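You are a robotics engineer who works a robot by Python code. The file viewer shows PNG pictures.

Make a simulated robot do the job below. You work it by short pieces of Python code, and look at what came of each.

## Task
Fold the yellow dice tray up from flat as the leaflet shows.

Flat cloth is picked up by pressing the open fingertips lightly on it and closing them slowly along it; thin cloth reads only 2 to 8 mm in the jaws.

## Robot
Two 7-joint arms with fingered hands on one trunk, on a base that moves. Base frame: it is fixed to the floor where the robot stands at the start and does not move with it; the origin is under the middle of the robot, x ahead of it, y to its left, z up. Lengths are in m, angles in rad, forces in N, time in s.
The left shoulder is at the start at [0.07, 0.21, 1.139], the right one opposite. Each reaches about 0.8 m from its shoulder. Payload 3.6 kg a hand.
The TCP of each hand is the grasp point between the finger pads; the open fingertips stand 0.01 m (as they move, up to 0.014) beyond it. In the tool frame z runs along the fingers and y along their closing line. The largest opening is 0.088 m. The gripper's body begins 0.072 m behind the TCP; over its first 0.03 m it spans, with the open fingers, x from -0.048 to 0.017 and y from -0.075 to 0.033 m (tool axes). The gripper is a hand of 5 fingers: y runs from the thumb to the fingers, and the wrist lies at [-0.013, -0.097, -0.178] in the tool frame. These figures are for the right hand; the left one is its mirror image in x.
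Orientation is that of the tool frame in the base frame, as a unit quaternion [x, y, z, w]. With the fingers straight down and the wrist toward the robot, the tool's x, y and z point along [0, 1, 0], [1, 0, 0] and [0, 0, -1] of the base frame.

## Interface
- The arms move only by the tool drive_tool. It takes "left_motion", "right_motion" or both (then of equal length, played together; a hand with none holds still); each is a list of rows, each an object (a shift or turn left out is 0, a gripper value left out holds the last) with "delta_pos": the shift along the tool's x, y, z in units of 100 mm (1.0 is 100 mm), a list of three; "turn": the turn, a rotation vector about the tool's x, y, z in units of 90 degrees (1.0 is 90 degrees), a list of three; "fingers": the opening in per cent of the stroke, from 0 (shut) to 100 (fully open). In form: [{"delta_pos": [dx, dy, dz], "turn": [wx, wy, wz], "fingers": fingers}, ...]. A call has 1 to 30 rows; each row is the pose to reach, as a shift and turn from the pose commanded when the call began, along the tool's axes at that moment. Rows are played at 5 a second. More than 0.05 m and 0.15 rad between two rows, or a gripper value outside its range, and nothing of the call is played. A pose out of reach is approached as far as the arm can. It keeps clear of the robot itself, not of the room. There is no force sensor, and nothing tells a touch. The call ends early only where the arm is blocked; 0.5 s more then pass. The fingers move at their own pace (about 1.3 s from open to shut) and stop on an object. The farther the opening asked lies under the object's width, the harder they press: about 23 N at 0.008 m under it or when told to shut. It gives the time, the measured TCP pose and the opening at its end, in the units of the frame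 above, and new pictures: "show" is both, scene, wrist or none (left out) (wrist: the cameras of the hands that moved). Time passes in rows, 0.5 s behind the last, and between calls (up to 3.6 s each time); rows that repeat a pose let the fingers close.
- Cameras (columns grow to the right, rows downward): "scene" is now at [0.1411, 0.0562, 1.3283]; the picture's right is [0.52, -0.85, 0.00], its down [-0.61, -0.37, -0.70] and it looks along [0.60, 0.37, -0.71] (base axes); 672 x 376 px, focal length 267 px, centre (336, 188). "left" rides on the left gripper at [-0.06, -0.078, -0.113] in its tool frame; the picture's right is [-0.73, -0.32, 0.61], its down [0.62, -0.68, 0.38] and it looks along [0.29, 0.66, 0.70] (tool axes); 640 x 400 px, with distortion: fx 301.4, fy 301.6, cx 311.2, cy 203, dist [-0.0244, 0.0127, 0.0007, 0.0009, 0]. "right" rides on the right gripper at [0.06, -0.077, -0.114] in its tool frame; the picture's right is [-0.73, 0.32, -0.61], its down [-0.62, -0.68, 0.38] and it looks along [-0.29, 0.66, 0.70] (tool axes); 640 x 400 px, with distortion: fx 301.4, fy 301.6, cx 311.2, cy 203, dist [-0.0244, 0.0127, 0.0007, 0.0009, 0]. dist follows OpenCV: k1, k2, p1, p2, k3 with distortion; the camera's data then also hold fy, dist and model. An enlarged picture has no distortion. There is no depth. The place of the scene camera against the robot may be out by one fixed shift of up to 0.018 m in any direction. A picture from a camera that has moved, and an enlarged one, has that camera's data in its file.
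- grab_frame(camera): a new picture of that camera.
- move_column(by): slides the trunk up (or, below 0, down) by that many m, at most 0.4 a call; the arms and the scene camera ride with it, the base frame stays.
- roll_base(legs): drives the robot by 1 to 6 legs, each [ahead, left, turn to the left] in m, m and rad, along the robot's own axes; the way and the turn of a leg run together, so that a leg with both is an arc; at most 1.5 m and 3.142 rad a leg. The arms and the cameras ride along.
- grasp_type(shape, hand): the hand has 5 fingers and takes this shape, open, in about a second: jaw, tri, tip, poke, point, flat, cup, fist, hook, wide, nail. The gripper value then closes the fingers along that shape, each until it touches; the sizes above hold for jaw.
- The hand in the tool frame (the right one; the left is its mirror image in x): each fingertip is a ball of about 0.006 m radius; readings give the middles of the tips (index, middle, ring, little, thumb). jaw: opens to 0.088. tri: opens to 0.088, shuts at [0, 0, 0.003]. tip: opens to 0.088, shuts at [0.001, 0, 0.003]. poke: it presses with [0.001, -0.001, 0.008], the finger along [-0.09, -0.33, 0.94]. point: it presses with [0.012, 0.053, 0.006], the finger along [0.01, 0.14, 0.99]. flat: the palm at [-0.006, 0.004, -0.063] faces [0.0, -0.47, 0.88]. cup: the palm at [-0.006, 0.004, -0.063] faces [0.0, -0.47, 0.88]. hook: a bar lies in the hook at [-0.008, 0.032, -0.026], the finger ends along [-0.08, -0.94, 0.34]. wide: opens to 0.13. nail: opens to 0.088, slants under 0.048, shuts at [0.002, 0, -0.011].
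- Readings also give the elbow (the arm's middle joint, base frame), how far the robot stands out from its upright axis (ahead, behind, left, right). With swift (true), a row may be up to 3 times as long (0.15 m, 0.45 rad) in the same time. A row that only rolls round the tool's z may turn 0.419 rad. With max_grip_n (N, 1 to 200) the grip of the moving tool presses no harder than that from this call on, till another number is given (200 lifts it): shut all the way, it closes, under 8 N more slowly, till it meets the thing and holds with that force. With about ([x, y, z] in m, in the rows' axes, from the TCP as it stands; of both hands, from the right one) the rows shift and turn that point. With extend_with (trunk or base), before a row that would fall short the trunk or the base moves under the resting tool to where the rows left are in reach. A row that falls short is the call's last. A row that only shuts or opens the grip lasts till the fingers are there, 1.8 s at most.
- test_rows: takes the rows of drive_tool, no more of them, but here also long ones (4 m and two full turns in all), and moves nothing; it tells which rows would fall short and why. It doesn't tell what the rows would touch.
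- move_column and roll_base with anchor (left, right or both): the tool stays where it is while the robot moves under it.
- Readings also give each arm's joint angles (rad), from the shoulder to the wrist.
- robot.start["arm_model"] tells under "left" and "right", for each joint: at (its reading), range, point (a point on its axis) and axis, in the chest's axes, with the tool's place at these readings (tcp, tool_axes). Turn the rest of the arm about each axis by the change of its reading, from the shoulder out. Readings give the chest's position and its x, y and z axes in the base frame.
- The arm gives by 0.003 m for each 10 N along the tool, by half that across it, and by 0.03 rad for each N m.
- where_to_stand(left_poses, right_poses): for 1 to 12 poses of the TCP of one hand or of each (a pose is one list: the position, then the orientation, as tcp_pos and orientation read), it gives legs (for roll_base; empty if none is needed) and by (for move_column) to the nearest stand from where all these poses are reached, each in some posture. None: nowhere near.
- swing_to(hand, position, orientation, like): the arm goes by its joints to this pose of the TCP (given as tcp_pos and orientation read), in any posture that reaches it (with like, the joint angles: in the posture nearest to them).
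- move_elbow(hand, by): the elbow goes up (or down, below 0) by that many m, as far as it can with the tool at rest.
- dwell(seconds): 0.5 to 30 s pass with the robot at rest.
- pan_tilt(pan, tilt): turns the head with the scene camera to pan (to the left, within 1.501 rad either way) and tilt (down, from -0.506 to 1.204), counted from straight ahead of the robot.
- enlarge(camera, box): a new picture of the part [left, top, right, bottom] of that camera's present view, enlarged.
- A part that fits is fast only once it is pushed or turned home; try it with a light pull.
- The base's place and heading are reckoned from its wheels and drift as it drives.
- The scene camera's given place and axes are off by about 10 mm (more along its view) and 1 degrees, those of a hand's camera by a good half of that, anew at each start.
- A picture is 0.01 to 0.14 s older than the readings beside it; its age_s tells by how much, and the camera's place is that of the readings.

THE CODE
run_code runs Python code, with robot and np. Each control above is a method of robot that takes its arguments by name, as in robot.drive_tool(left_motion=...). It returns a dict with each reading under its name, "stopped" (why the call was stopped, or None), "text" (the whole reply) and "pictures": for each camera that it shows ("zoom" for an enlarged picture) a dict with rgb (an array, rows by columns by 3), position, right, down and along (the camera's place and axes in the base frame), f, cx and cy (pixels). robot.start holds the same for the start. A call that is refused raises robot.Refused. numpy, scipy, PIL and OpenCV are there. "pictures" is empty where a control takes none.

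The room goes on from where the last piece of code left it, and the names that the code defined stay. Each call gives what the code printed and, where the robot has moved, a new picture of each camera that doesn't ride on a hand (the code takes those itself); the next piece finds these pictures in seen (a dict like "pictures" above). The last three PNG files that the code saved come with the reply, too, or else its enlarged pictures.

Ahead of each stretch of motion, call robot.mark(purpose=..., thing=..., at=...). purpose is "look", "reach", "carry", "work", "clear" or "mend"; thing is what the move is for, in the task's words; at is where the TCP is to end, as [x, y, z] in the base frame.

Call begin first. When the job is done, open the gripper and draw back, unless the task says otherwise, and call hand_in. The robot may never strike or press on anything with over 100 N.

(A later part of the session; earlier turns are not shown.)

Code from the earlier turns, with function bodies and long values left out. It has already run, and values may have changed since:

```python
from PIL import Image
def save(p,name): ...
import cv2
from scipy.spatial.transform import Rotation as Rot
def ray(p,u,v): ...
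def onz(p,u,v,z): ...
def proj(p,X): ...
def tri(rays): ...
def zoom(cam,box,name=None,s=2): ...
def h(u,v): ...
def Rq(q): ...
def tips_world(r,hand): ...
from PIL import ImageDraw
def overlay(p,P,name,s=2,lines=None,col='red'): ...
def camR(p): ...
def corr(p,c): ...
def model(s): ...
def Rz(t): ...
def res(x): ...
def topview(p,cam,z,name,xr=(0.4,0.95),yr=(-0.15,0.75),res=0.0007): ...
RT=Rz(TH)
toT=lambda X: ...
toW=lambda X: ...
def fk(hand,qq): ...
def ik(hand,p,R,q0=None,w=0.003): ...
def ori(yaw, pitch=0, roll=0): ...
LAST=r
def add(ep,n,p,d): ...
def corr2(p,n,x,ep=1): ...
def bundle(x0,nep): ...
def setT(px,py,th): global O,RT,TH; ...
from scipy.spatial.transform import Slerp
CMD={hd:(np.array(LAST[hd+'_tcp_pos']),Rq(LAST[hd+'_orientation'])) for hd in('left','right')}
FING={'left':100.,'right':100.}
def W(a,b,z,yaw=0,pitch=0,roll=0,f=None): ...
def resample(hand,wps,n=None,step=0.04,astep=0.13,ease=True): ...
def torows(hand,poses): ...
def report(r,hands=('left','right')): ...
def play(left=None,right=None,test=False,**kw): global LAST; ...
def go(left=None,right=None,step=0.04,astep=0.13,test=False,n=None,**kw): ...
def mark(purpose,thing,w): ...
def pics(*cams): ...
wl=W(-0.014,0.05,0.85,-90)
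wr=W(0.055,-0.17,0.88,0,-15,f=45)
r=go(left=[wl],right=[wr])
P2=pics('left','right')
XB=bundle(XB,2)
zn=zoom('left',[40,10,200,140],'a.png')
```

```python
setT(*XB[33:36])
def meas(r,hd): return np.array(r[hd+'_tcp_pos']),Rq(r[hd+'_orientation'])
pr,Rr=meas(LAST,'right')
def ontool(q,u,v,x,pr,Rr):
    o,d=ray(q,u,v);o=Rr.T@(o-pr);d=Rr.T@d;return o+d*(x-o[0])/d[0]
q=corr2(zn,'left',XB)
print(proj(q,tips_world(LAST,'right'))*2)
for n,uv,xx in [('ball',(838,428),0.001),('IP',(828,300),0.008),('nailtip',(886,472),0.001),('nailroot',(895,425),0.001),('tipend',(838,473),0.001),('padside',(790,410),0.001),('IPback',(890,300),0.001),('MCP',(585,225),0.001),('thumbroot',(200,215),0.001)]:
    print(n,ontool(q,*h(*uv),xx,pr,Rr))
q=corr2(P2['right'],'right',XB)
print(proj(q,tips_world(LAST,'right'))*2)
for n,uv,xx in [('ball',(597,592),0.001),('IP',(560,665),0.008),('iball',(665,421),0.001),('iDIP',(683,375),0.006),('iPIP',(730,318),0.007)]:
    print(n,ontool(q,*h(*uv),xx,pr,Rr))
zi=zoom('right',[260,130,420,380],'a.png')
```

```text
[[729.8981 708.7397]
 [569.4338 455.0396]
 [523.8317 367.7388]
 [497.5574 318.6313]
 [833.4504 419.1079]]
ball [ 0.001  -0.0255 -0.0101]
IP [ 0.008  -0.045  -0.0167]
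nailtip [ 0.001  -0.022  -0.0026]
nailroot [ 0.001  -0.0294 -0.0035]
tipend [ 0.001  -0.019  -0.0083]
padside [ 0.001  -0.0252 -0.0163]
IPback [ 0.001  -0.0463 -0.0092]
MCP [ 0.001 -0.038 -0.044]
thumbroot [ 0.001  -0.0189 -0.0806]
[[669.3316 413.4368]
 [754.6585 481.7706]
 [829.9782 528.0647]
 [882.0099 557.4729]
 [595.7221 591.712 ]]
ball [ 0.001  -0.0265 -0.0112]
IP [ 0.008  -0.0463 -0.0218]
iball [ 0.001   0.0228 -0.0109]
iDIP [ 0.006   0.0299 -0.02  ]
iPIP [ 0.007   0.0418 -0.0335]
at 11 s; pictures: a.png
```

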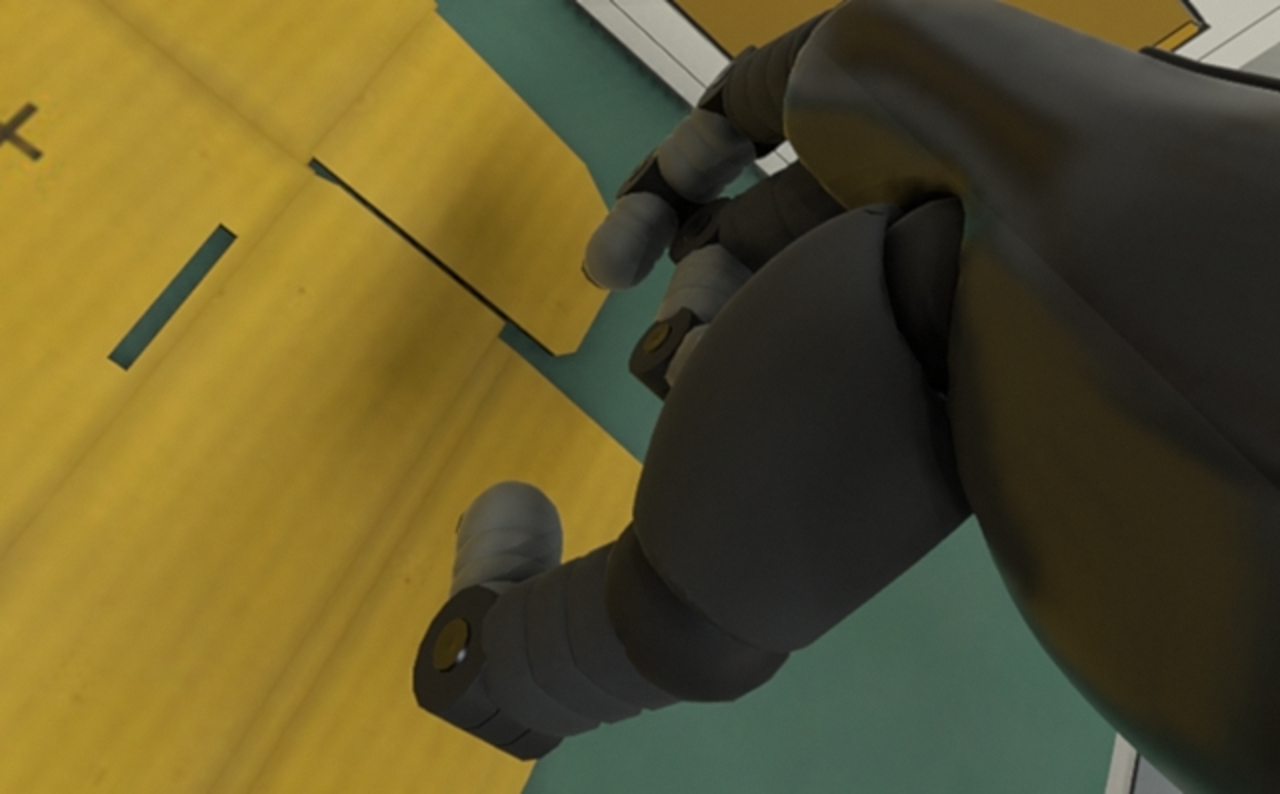

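```python
def sync(*hs):
    for hd in hs: CMD[hd]=meas(LAST,hd)
sync('left','right')
ZB=0.8017;ZT=0.80
w=W(-0.014,0.05,0.8075,-90)
mark('reach','yellow dice tray',w)
r=play(left=[W(-0.015,0.05,z,-90) for z in(0.835,0.820,0.812,0.8075)])
print(r['left_fingertips']);print(toT(tips_world(r,'left')))
```

```text
t 11.8 stopped: None
left T [-0.0146  0.05    0.8116] err mm [0.4 0.  4.1] rot [-0.006  0.001  0.006] w 0.087 q [0.696, 0.541, -0.894, 1.323, 1.433, -1.183, -1.152] elbow [-0.26  0.28  1.03]
right T [ 0.0473 -0.1698  0.8817] err mm [-1.8 -1.4  0.9] rot [-0.002 -0.001  0.   ] w 0.04 q [1.646, 0.393, -2.19, 1.47, 1.271, -0.829, 1.286] elbow [-0.16 -0.37  1.23]
NOTE ["left joints allow a turn about the tool's z of: [0.873, -2.094]"]
[[-0.0049, 0.0493, 0.0014], [0.0088, 0.0505, 0.0026], [0.0229, 0.0499, 0.0003], [0.0353, 0.0484, -0.0163], [0.0004, -0.05, 0.0018]]
[[-0.0192  0.0007  0.8105]
 [-0.0055 -0.0004  0.8093]
 [ 0.0086  0.0003  0.8116]
 [ 0.021   0.0019  0.8282]
 [-0.0145  0.1     0.8095]]
at 12 s; pictures: scene
```

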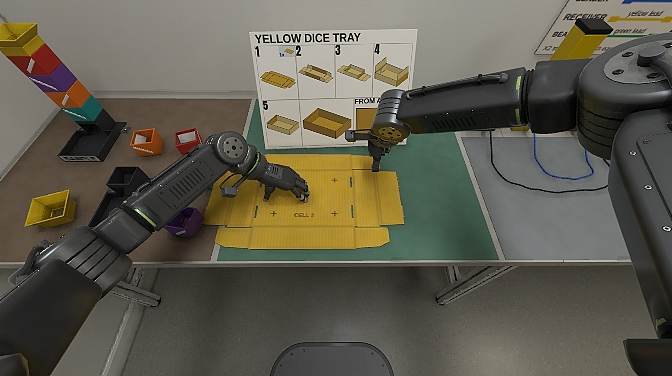

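```python
w=W(-0.075,-0.02,0.8085,-90)
mark('carry','yellow dice tray',w)
r=go(left=[w],step=0.02)
print(r['left_fingertips'])
zq=zoom('scene',[230,140,450,280],'a.png')
P3=pics('left','right')
```

```text
t 13.7 stopped: None
left T [-0.0728 -0.0218  0.8112] err mm [ 2.2 -1.8  2.7] rot [-0.01  -0.003  0.014] w 0.0879 q [0.62, 0.532, -0.988, 1.595, 1.269, -1.093, -0.862] elbow [-0.28  0.28  1.02]
right T [ 0.0466 -0.1692  0.8798] err mm [-2.5 -0.9 -1. ] rot [ 0.002 -0.    -0.003] w 0.04 q [1.646, 0.393, -2.19, 1.468, 1.271, -0.829, 1.286] elbow [-0.16 -0.37  1.23]
NOTE ["left joints allow a turn about the tool's z of: [1.92, -1.571]"]
[[-0.0049, 0.0493, 0.0014], [0.0081, 0.0522, 0.0033], [0.0229, 0.0499, 0.0003], [0.0353, 0.0484, -0.0163], [0.0004, -0.05, 0.0018]]
at 14 s; pictures: scene, a.png, left.png, right.png
```

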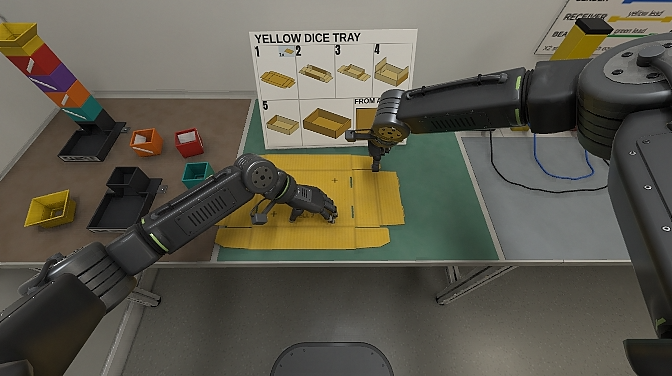

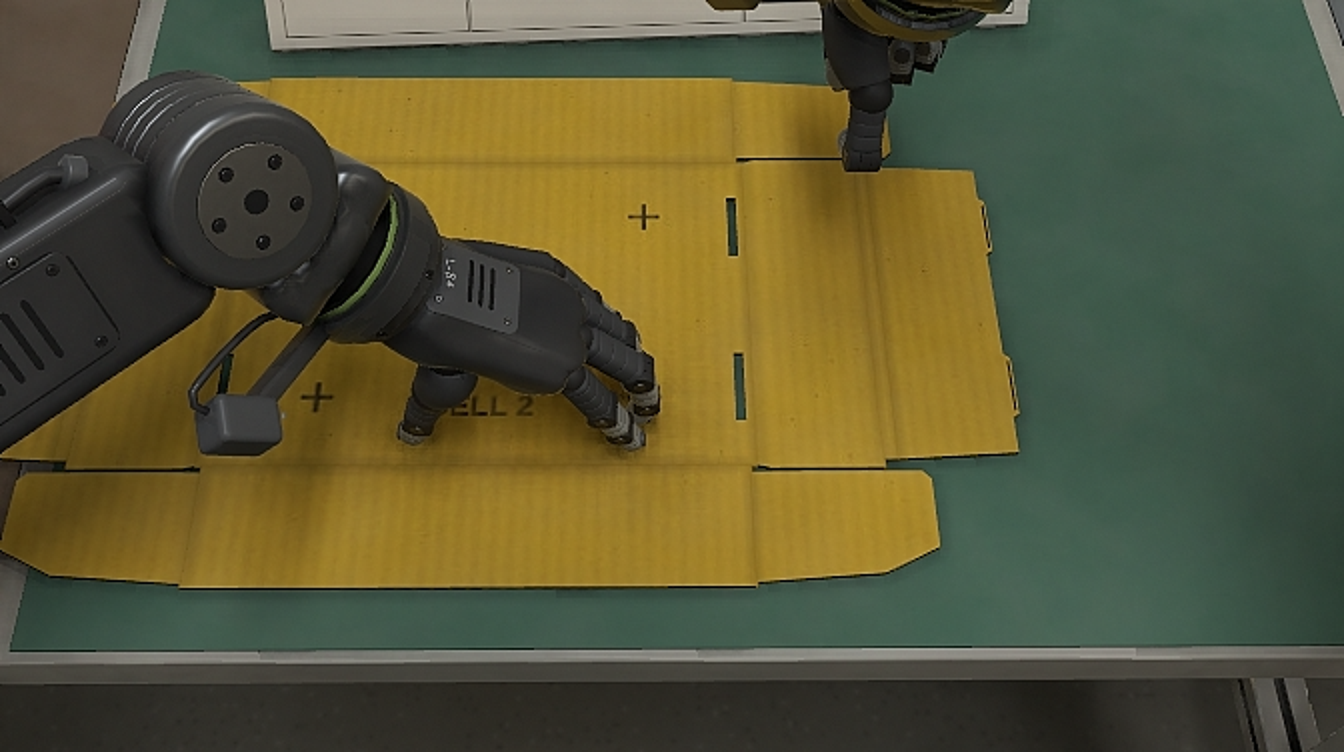

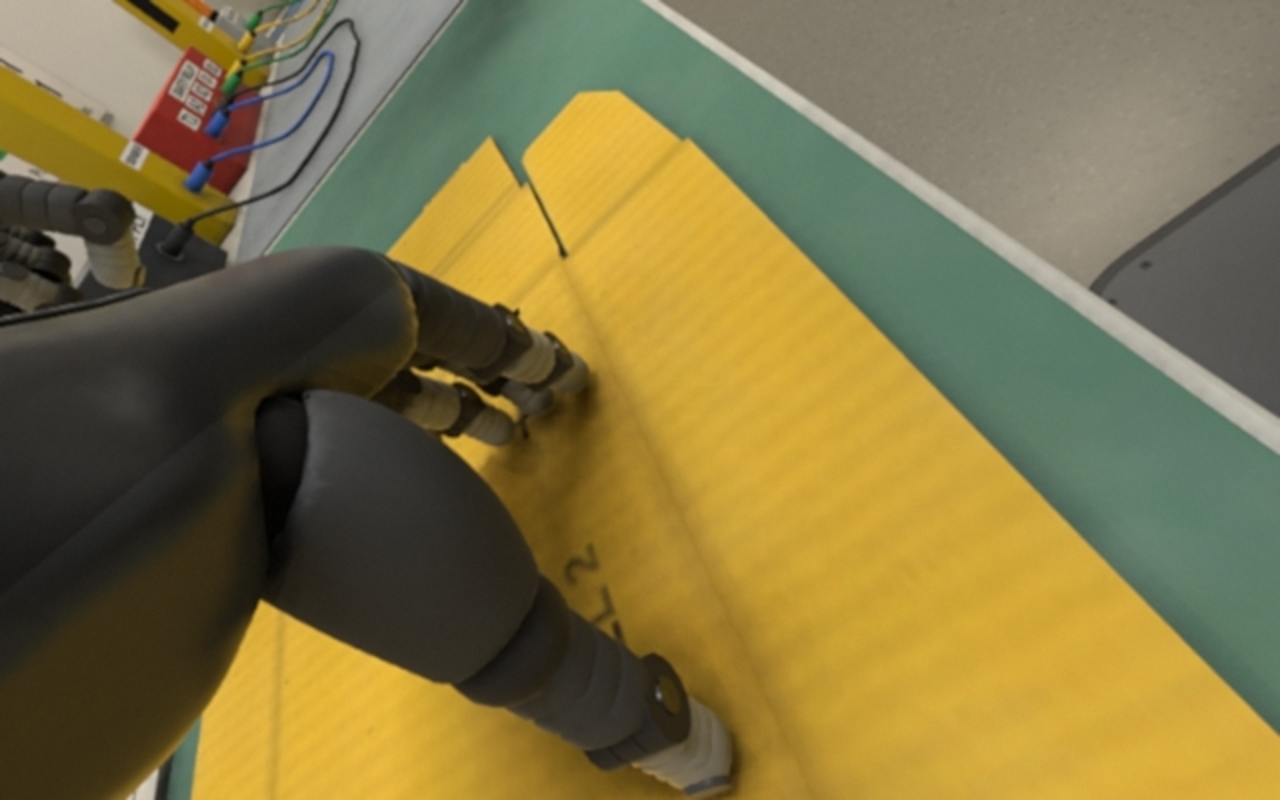

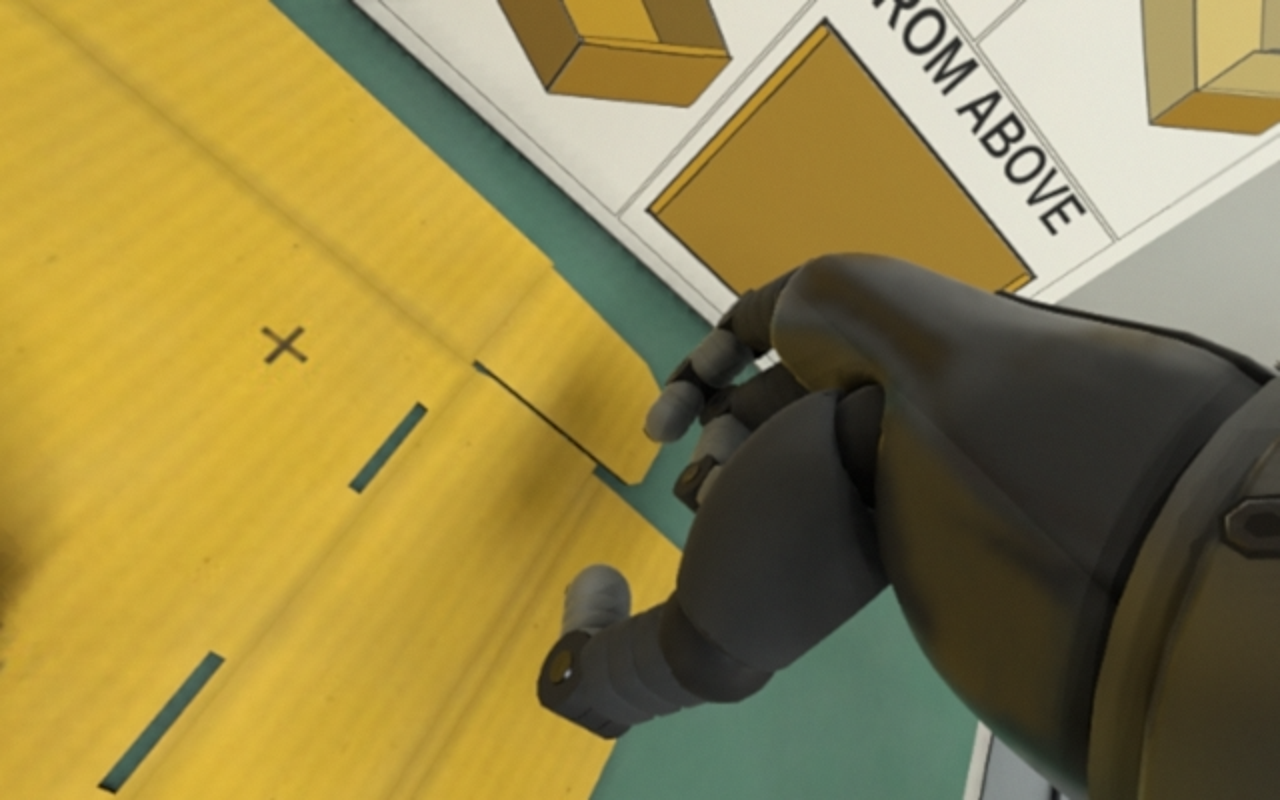

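```python
NT=np.array([0.001,-0.0225,-0.0035]);NI=np.array([0.001,0.0215,-0.0035])
def WP(pt,a,b,z,yaw=0,pitch=0,roll=0,f=None):
    R=RT@ori(yaw,pitch,roll);return (toW([a,b,z])-R@pt,R,f)
CMD['right']=(toW([0.0475,-0.1693,0.8808]),RT@ori(0,-15))
L=[W(-0.072,-0.016,0.822,-90),W(-0.02,0.045,0.822,-90),W(-0.014,0.05,0.815,-90)]
Rw=[WP(NT,-0.14,-0.11,0.84,0,8),WP(NT,-0.153,-0.09,0.812,0,8)]
n=8
lp=resample('left',L,n)+[W(-0.014,0.05,0.8105,-90),W(-0.014,0.05,0.8075,-90)]
rp=resample('right',Rw,n)+[WP(NT,-0.153,-0.09,0.804,0,8),WP(NT,-0.153,-0.09,0.7995,0,8)]
t=play(lp,rp,test=True)
```

```text
every row is in reach
left fingertips at the last pose, as now bent (base frame): [[0.634, 0.28, 0.805], [0.647, 0.28, 0.804], [0.661, 0.286, 0.807], [0.674, 0.291, 0.823], [0.616, 0.378, 0.807]]
right fingertips at the last pose, as now bent (base frame): [[0.567, 0.172, 0.813], [0.538, 0.156, 0.837], [0.537, 0.142, 0.845], [0.538, 0.132, 0.85], [0.518, 0.16, 0.806]]
at 14 s; pictures: scene
```

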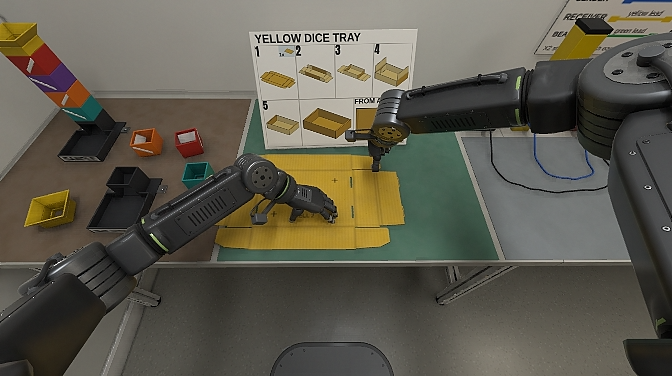

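```python
mark('reach','near long wall of the dice tray',rp[-1])
r=play(lp,rp);print(r['right_fingertips'],toT(tips_world(r,'right')))
P3=pics('left','right')
zq=zoom('scene',[290,190,410,270],'a.png')
```

```text
t 16.9 stopped: None
left T [-0.0117  0.0502  0.811 ] err mm [2.3 0.2 3.5] rot [-0.008 -0.003  0.008] w 0.0875 q [0.71, 0.541, -0.908, 1.312, 1.45, -1.176, -1.159] elbow [-0.26  0.28  1.03]
right T [-0.1312 -0.0907  0.7982] err mm [-1.   0.3 -1. ] rot [ 0.     0.004 -0.001] w 0.04 q [1.445, 0.084, -2.457, 1.986, 0.349, -1.414, 2.477] elbow [-0.15 -0.29  1.16]
NOTE ["left joints allow a turn about the tool's z of: [0.873, -2.094]", "right joints allow a turn about the tool's z of: [0.524, -6.283]"]
[[0.0014, 0.0263, -0.0114], [-0.0076, -0.0021, -0.0393], [-0.0215, -0.006, -0.0471], [-0.0313, -0.0074, -0.0517], [0.0012, -0.026, -0.0127]] [[-0.1067 -0.0893  0.813 ]
 [-0.1386 -0.0983  0.8369]
 [-0.1436 -0.1122  0.8441]
 [-0.1456 -0.122   0.8484]
 [-0.1587 -0.0895  0.8073]]
at 17 s; pictures: scene, left.png, right.png, a.png
```

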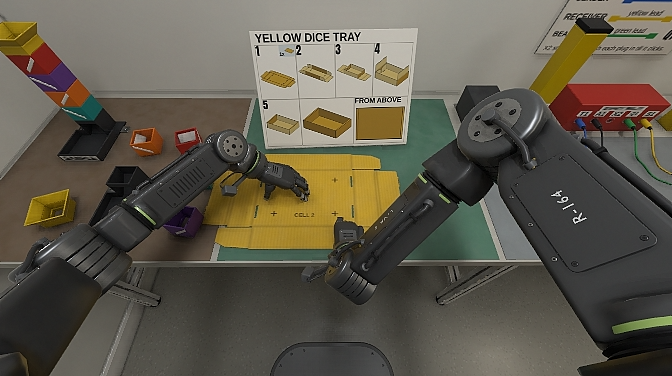

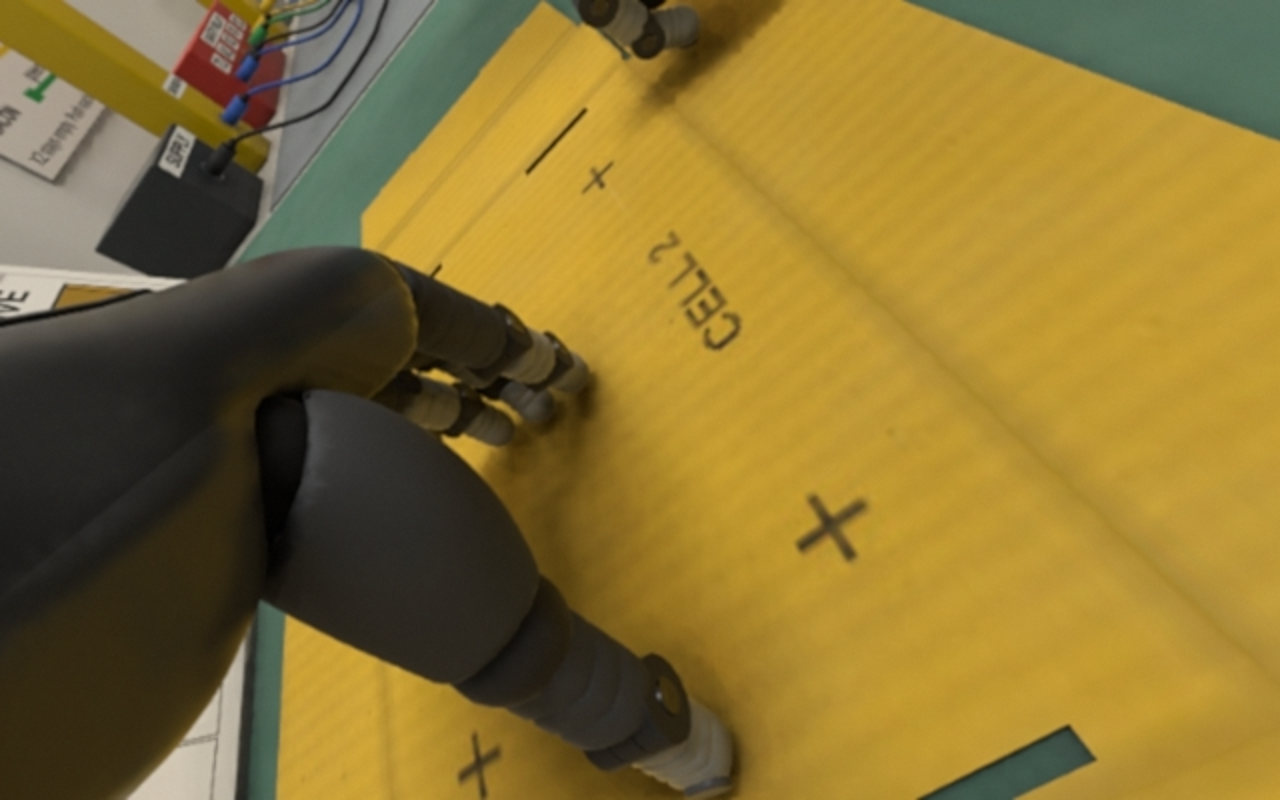

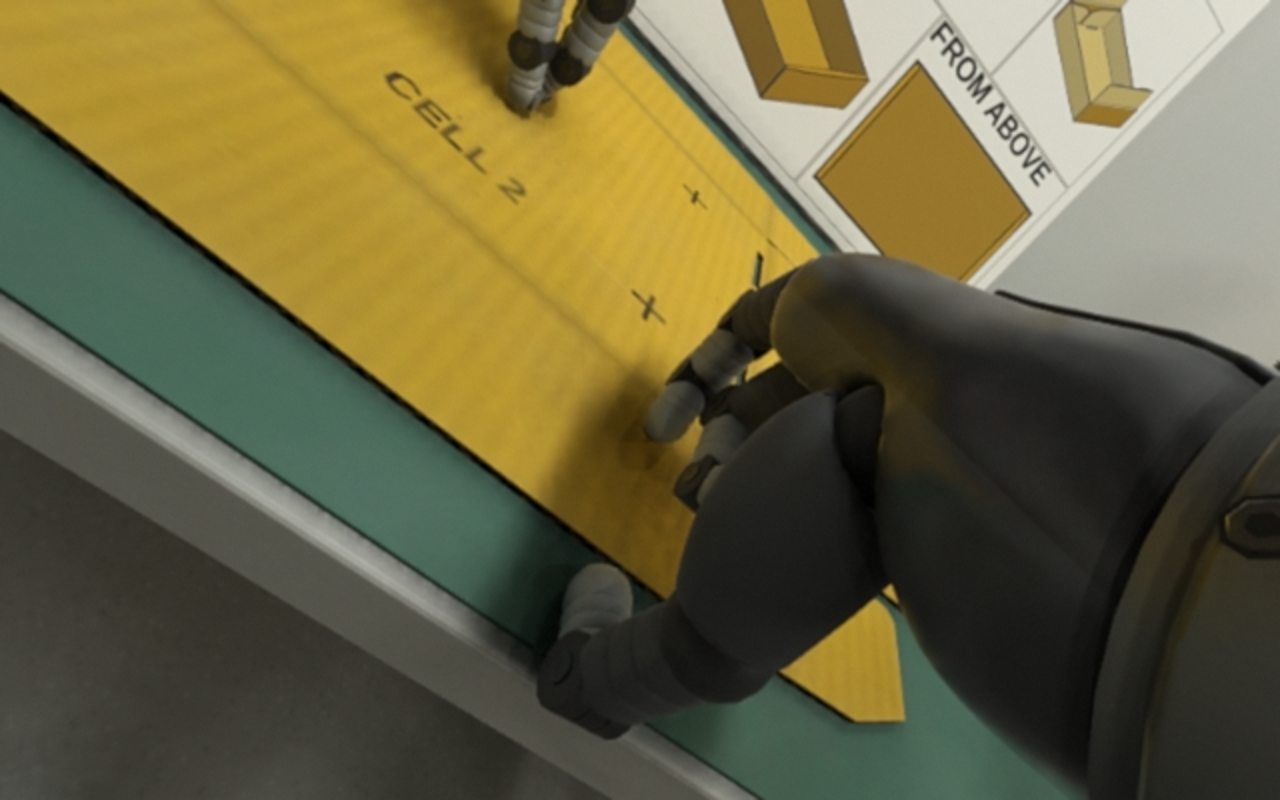

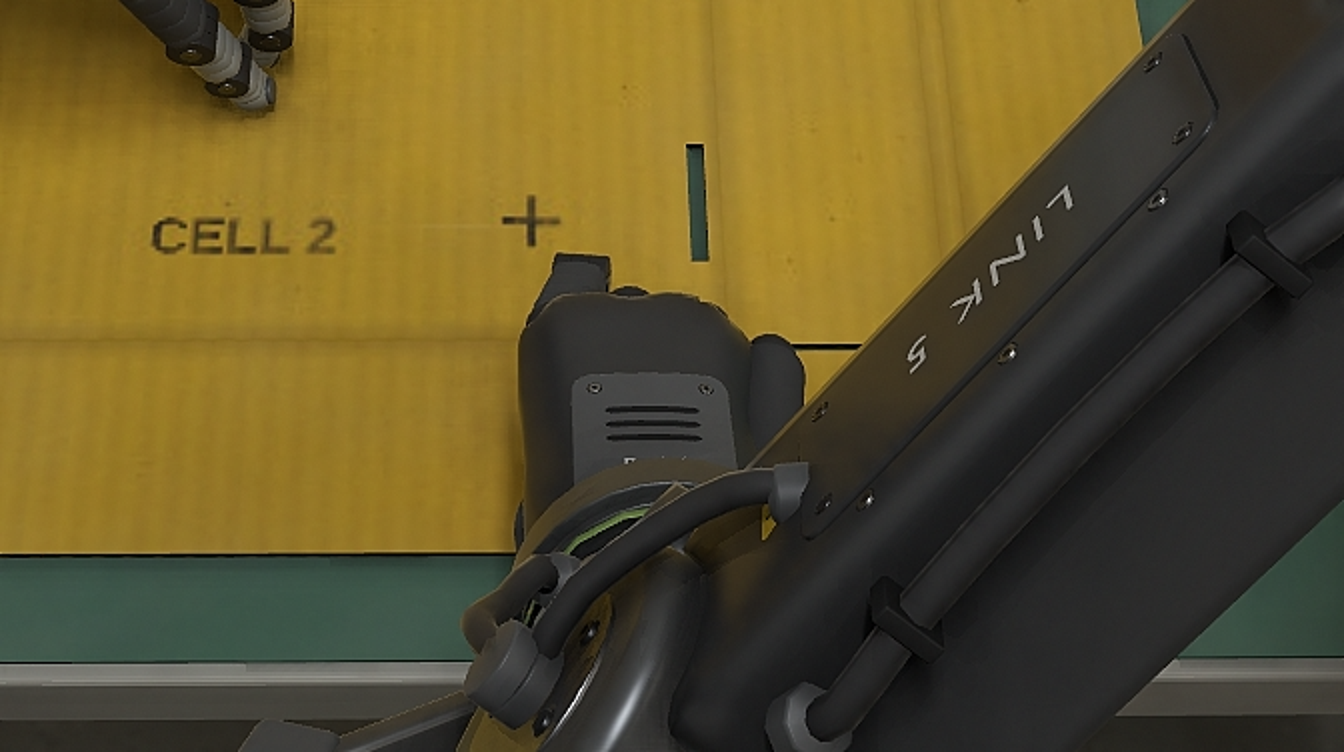

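```python
zi=zoom('right',[240,240,360,330],'a.png')
q=corr2(P3['right'],'right',XB)
for uv in [(2,88),(300,319),(560,519),(790,672),(648,307),(695,197),(520,273),(851,721)]: print(uv,toT(onz(q,*h(*uv),0.802)))
q=corr2(P3['left'],'left',XB)
for uv in [(832,527),(598,177),(480,765),(1000,37),(1270,131),(900,320),(1200,615)]: print(uv,toT(onz(q,*h(*uv),0.802)))
```

```text
(2, 88) [-0.1451  0.0428  0.802 ]
(300, 319) [-0.1456 -0.0116  0.802 ]
(560, 519) [-0.1457 -0.0749  0.802 ]
(790, 672) [-0.1401 -0.1503  0.802 ]
(648, 307) [-0.0552 -0.0746  0.802 ]
(695, 197) [ 0.0459 -0.0747  0.802 ]
(520, 273) [-0.0886 -0.0368  0.802 ]
(851, 721) [-0.1406 -0.1757  0.802 ]
(832, 527) [-0.0532  0.0764  0.802 ]
(598, 177) [-0.0531 -0.0768  0.802 ]
(480, 765) [0.0495 0.0766 0.802 ]
(1000, 37) [-0.1454  0.0057  0.802 ]
(1270, 131) [-0.1465  0.063   0.802 ]
(900, 320) [-0.0881  0.0489  0.802 ]
(1200, 615) [-0.0875  0.1144  0.802 ]
at 17 s; pictures: a.png
```

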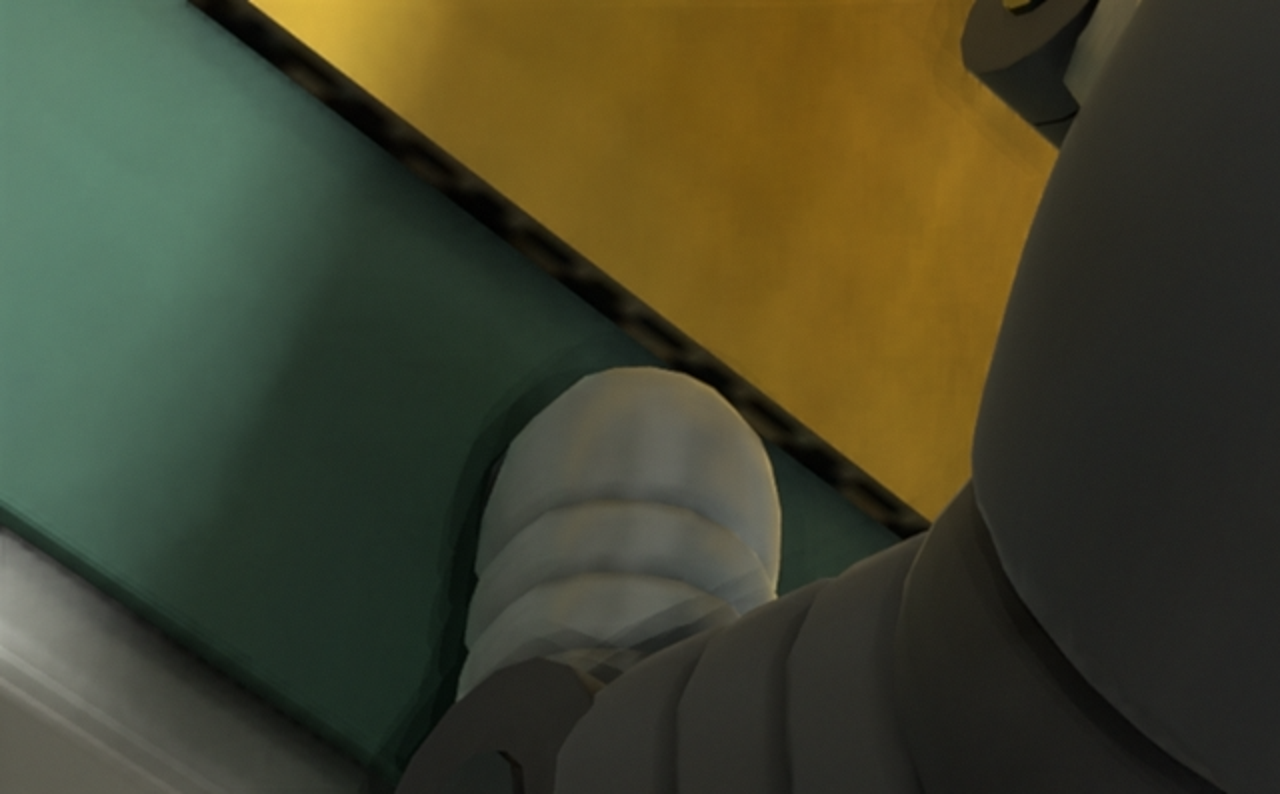

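```python
def nearp(th,rho,pitch=8,b=-0.09,ah=-0.088,zh=0.8005):
    t=np.radians(th);return WP(NT,ah-rho*np.cos(t),b,zh+rho*np.sin(t),0,pitch)
rp=[WP(NT,a,-0.09,0.7988,0,8) for a in(-0.149,-0.1455,-0.1425)]+[nearp(th,0.054,pt) for th,pt in((1,8),(5,7.5),(11,7),(18,6))]
t=play(right=rp,test=True)
if 'every row is in reach' in t['text']:
    mark('work','near long wall of the dice tray',rp[-1])
    r=play(right=rp);print(r['right_fingertips'])
    P3=pics('left','right')
    zi=zoom('right',[240,240,360,330],'a.png')
```

```text
every row is in reach
right fingertips at the last pose, as now bent (base frame): [[0.581, 0.175, 0.83], [0.553, 0.159, 0.854], [0.552, 0.146, 0.862], [0.553, 0.135, 0.867], [0.531, 0.163, 0.825]]
t 18.8 stopped: None
left T [-0.0115  0.0498  0.8114] err mm [ 2.5 -0.2  3.9] rot [-0.011 -0.005  0.008] w 0.088 q [0.709, 0.541, -0.908, 1.309, 1.45, -1.175, -1.162] elbow [-0.26  0.28  1.03]
right T [-0.1192 -0.0909  0.8158] err mm [-2.6  0.1 -0.3] rot [ 0.005  0.002 -0.001] w 0.04 q [1.398, 0.227, -2.302, 2.004, 0.339, -1.405, 2.281] elbow [-0.16 -0.33  1.16]
NOTE ["right joints allow a turn about the tool's z of: [0.698, -6.283]"]
[[0.0014, 0.0263, -0.0114], [-0.0076, -0.0021, -0.0393], [-0.0215, -0.006, -0.0471], [-0.0313, -0.0074, -0.0517], [0.0013, -0.0267, -0.0106]]
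at 19 s; pictures: scene, left.png, right.png, a.png
```

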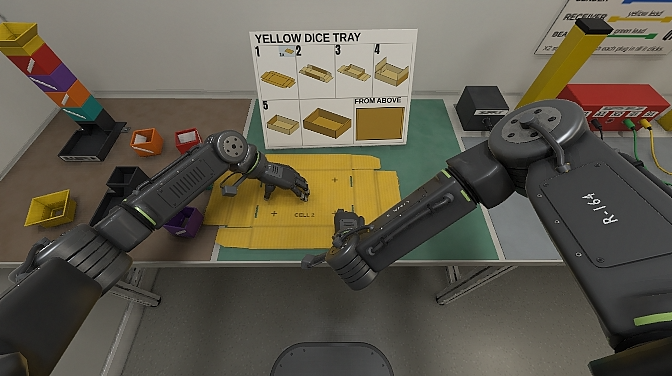

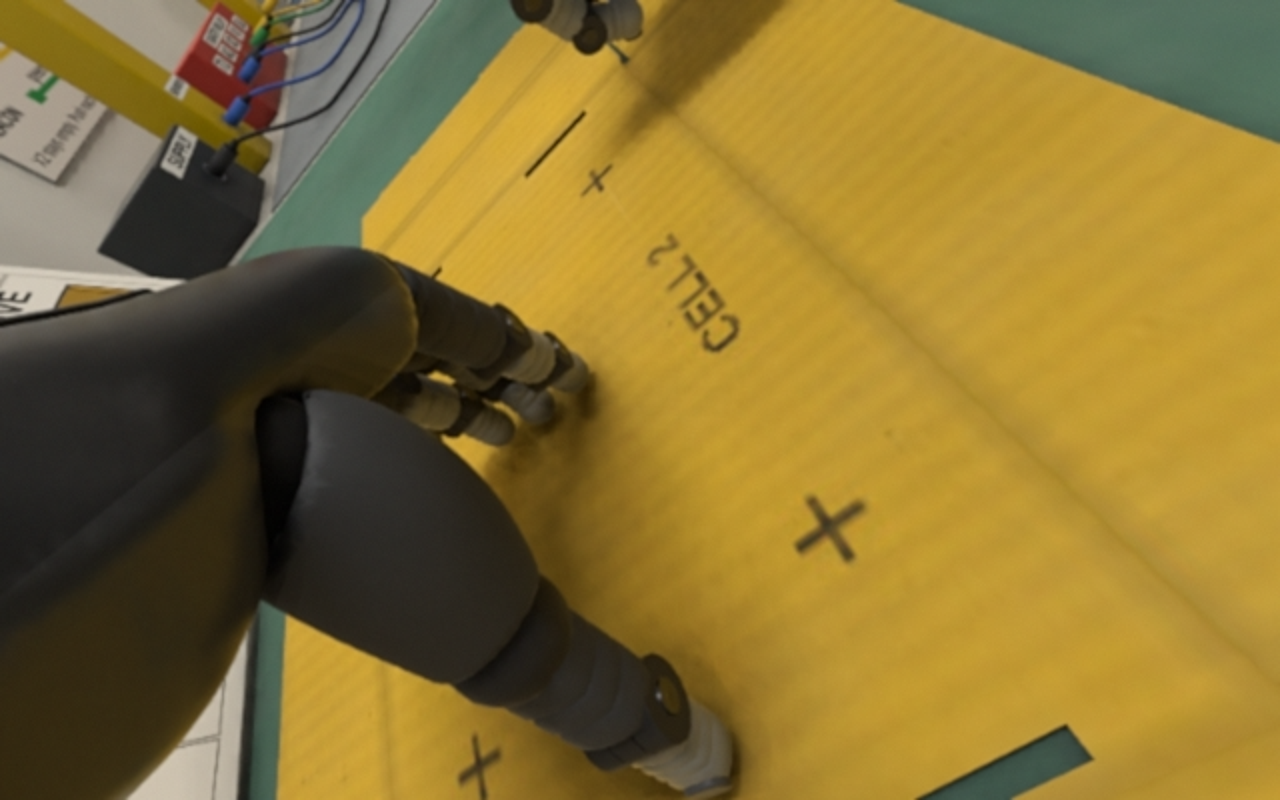

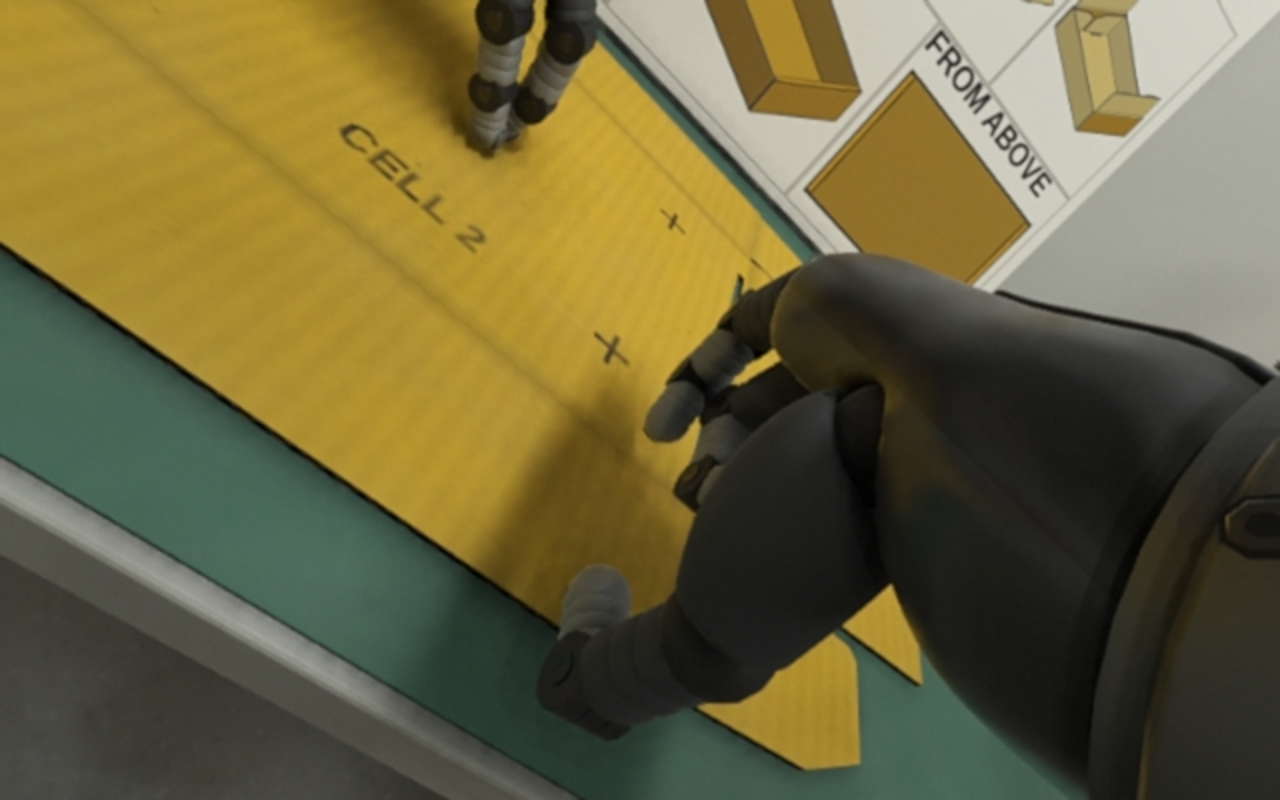

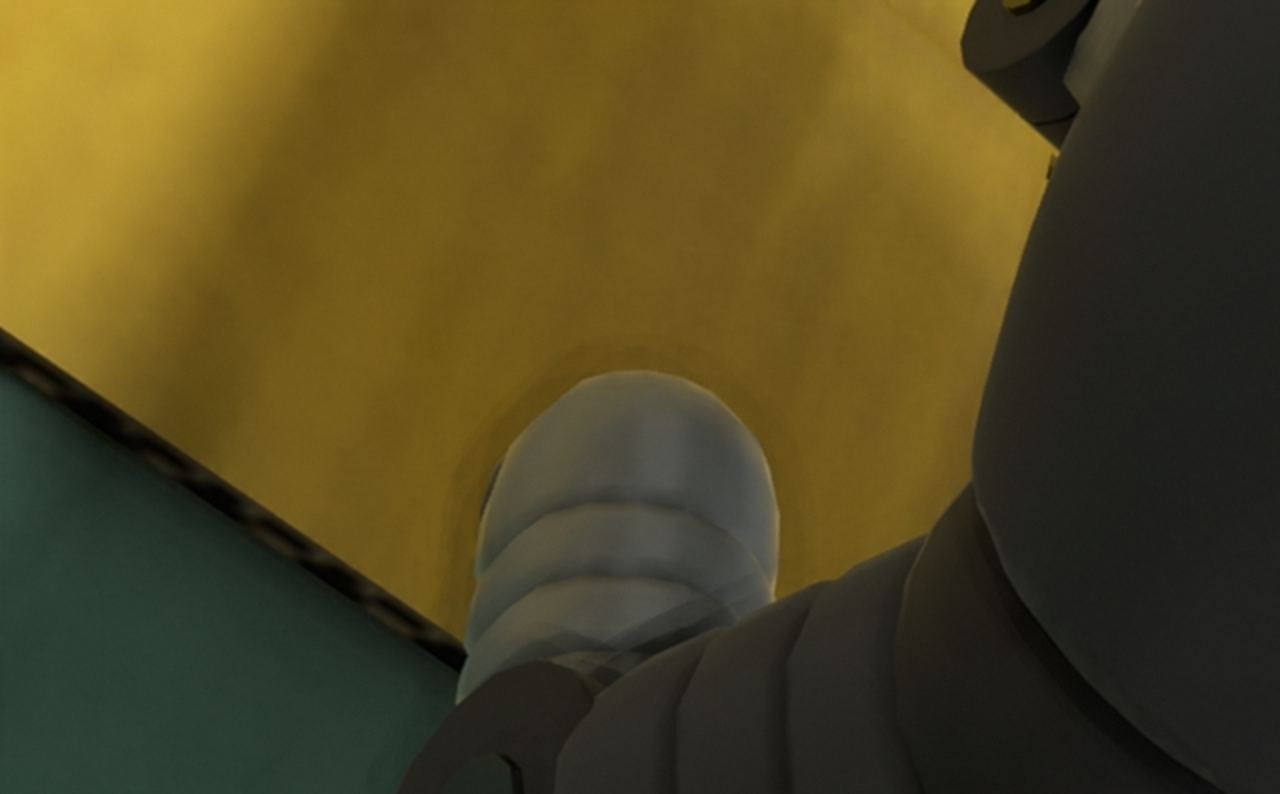

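```python
def rect(q,plane_pt,e1,e2,r1,r2,res,name,grid=0.005):
    s=np.arange(r1[0],r1[1],res);t_=np.arange(r2[0],r2[1],res)
    G=plane_pt+s[None,:,None]*e1+t_[:,None,None]*e2
    uv=proj(q,G.reshape(-1,3)).reshape(len(t_),len(s),2).astype(np.float32)
    a=cv2.remap(q['rgb'],uv[...,0],uv[...,1],cv2.INTER_CUBIC)
    a=(255*(a/255.)**0.6).astype(np.uint8)
    im=Image.fromarray(a);d=ImageDraw.Draw(im)
    for X in np.arange(np.ceil(r1[0]/grid)*grid,r1[1],grid):
        u=(X-r1[0])/res;d.text((u-8,2),f'{X*1000:.0f}',fill='red')
        for Y in np.arange(np.ceil(r2[0]/grid)*grid,r2[1],grid):
            v=(Y-r2[0])/res;d.ellipse([u-1,v-1,u+1,v+1],fill='red');d.text((2,v-5),f'{Y*1000:.0f}',fill='red')
    im.save(name)
rect(corr2(zn,'left',XB),pr+Rr[:,0]*0.001,Rr[:,1],Rr[:,2],(-0.06,0.03),(-0.05,0.006),0.00007,'a.png')
zi2=zoom('left',[245,0,335,56],'b.png')
```

```text
at 19 s; pictures: a.png, b.png
```

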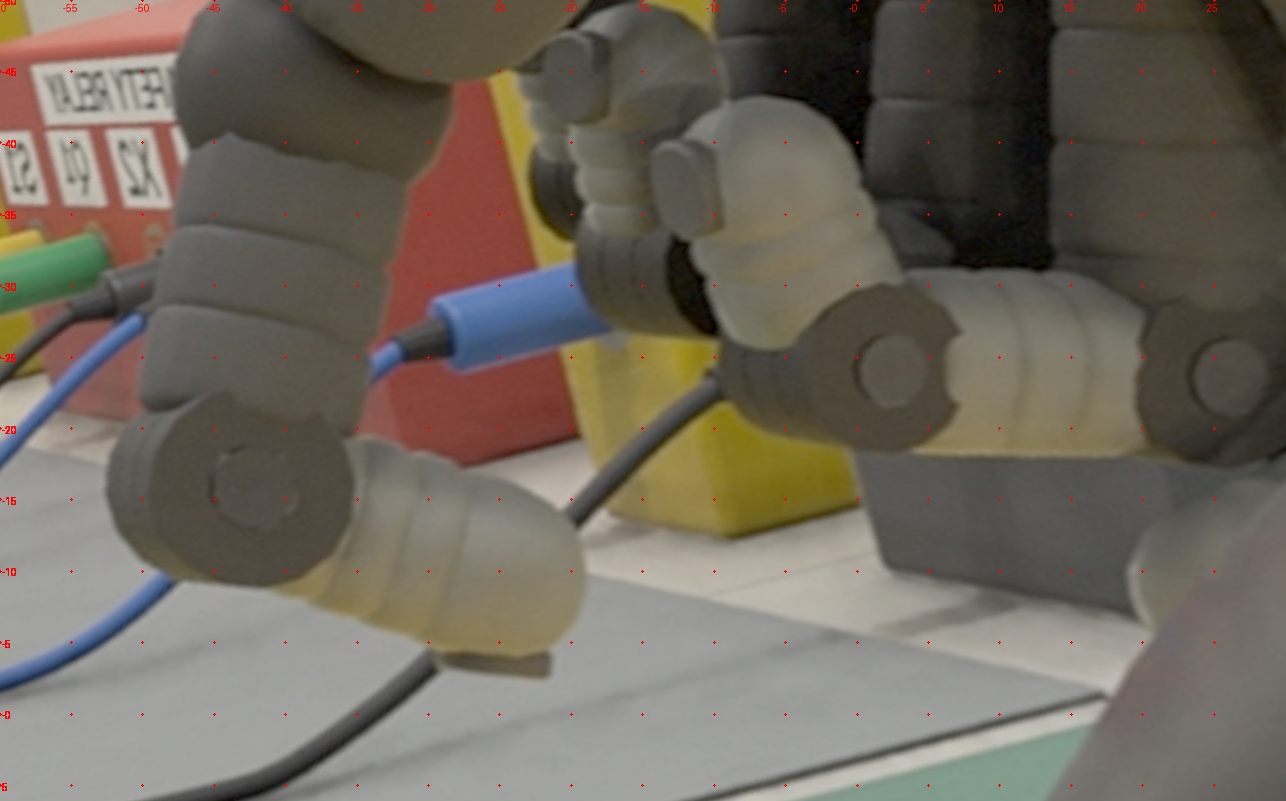

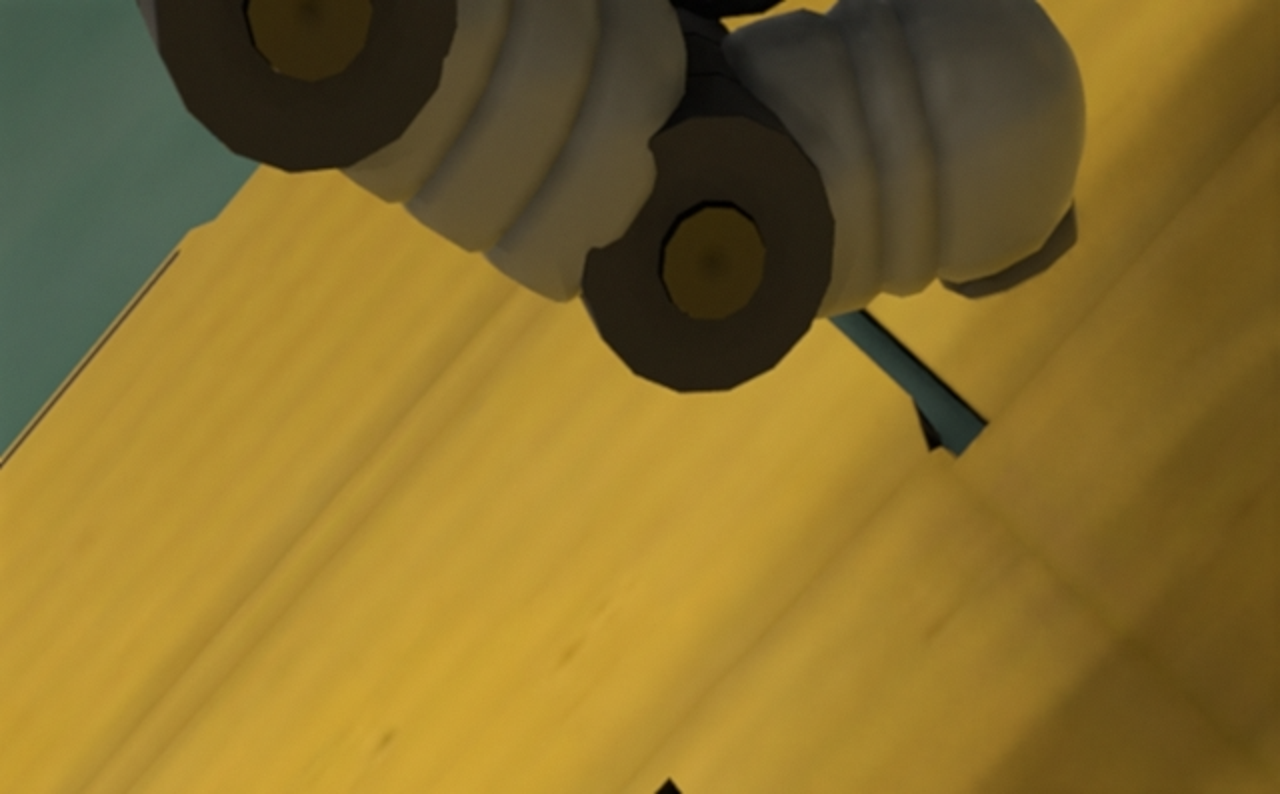

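```python
rp=[WP(NT,a,-0.09,z,0,pt) for a,z,pt in((-0.149,0.812,4),(-0.152,0.803,2.5),(-0.151,0.798,2.5),(-0.147,0.798,2.5),(-0.143,0.798,2.5),(-0.139,0.798,2.5))]
mark('mend','near long wall of the dice tray',rp[-1])
r=play(right=rp);print(r['right_fingertips'],toT(tips_world(r,'right')))
P3=pics('left','right')
zi=zoom('right',[240,240,360,330],'a.png')
q=corr2(P3['right'],'right',XB)
```

```text
t 20.6 stopped: None
left T [-0.0119  0.0488  0.8127] err mm [ 2.1 -1.2  5.2] rot [-0.008 -0.003  0.01 ] w 0.088 q [0.71, 0.538, -0.908, 1.306, 1.449, -1.173, -1.161] elbow [-0.26  0.28  1.03]
right T [-0.1202 -0.0916  0.7981] err mm [-3.8 -0.6  2.6] rot [ 0.008 -0.001  0.004] w 0.0385 q [1.363, 0.236, -2.293, 1.944, 0.36, -1.332, 2.243] elbow [-0.16 -0.33  1.15]
NOTE ["right joints allow a turn about the tool's z of: [1.047, -6.283]"]
[[0.001, 0.0233, -0.0116], [-0.0076, -0.0021, -0.0393], [-0.0215, -0.006, -0.0471], [-0.0313, -0.0074, -0.0517], [0.0013, -0.0267, -0.0106]] [[-0.0974 -0.0906  0.8107]
 [-0.124  -0.0996  0.8372]
 [-0.1282 -0.1135  0.8447]
 [-0.1298 -0.1234  0.8492]
 [-0.1473 -0.0905  0.8075]]
at 21 s; pictures: scene, left.png, right.png, a.png
```

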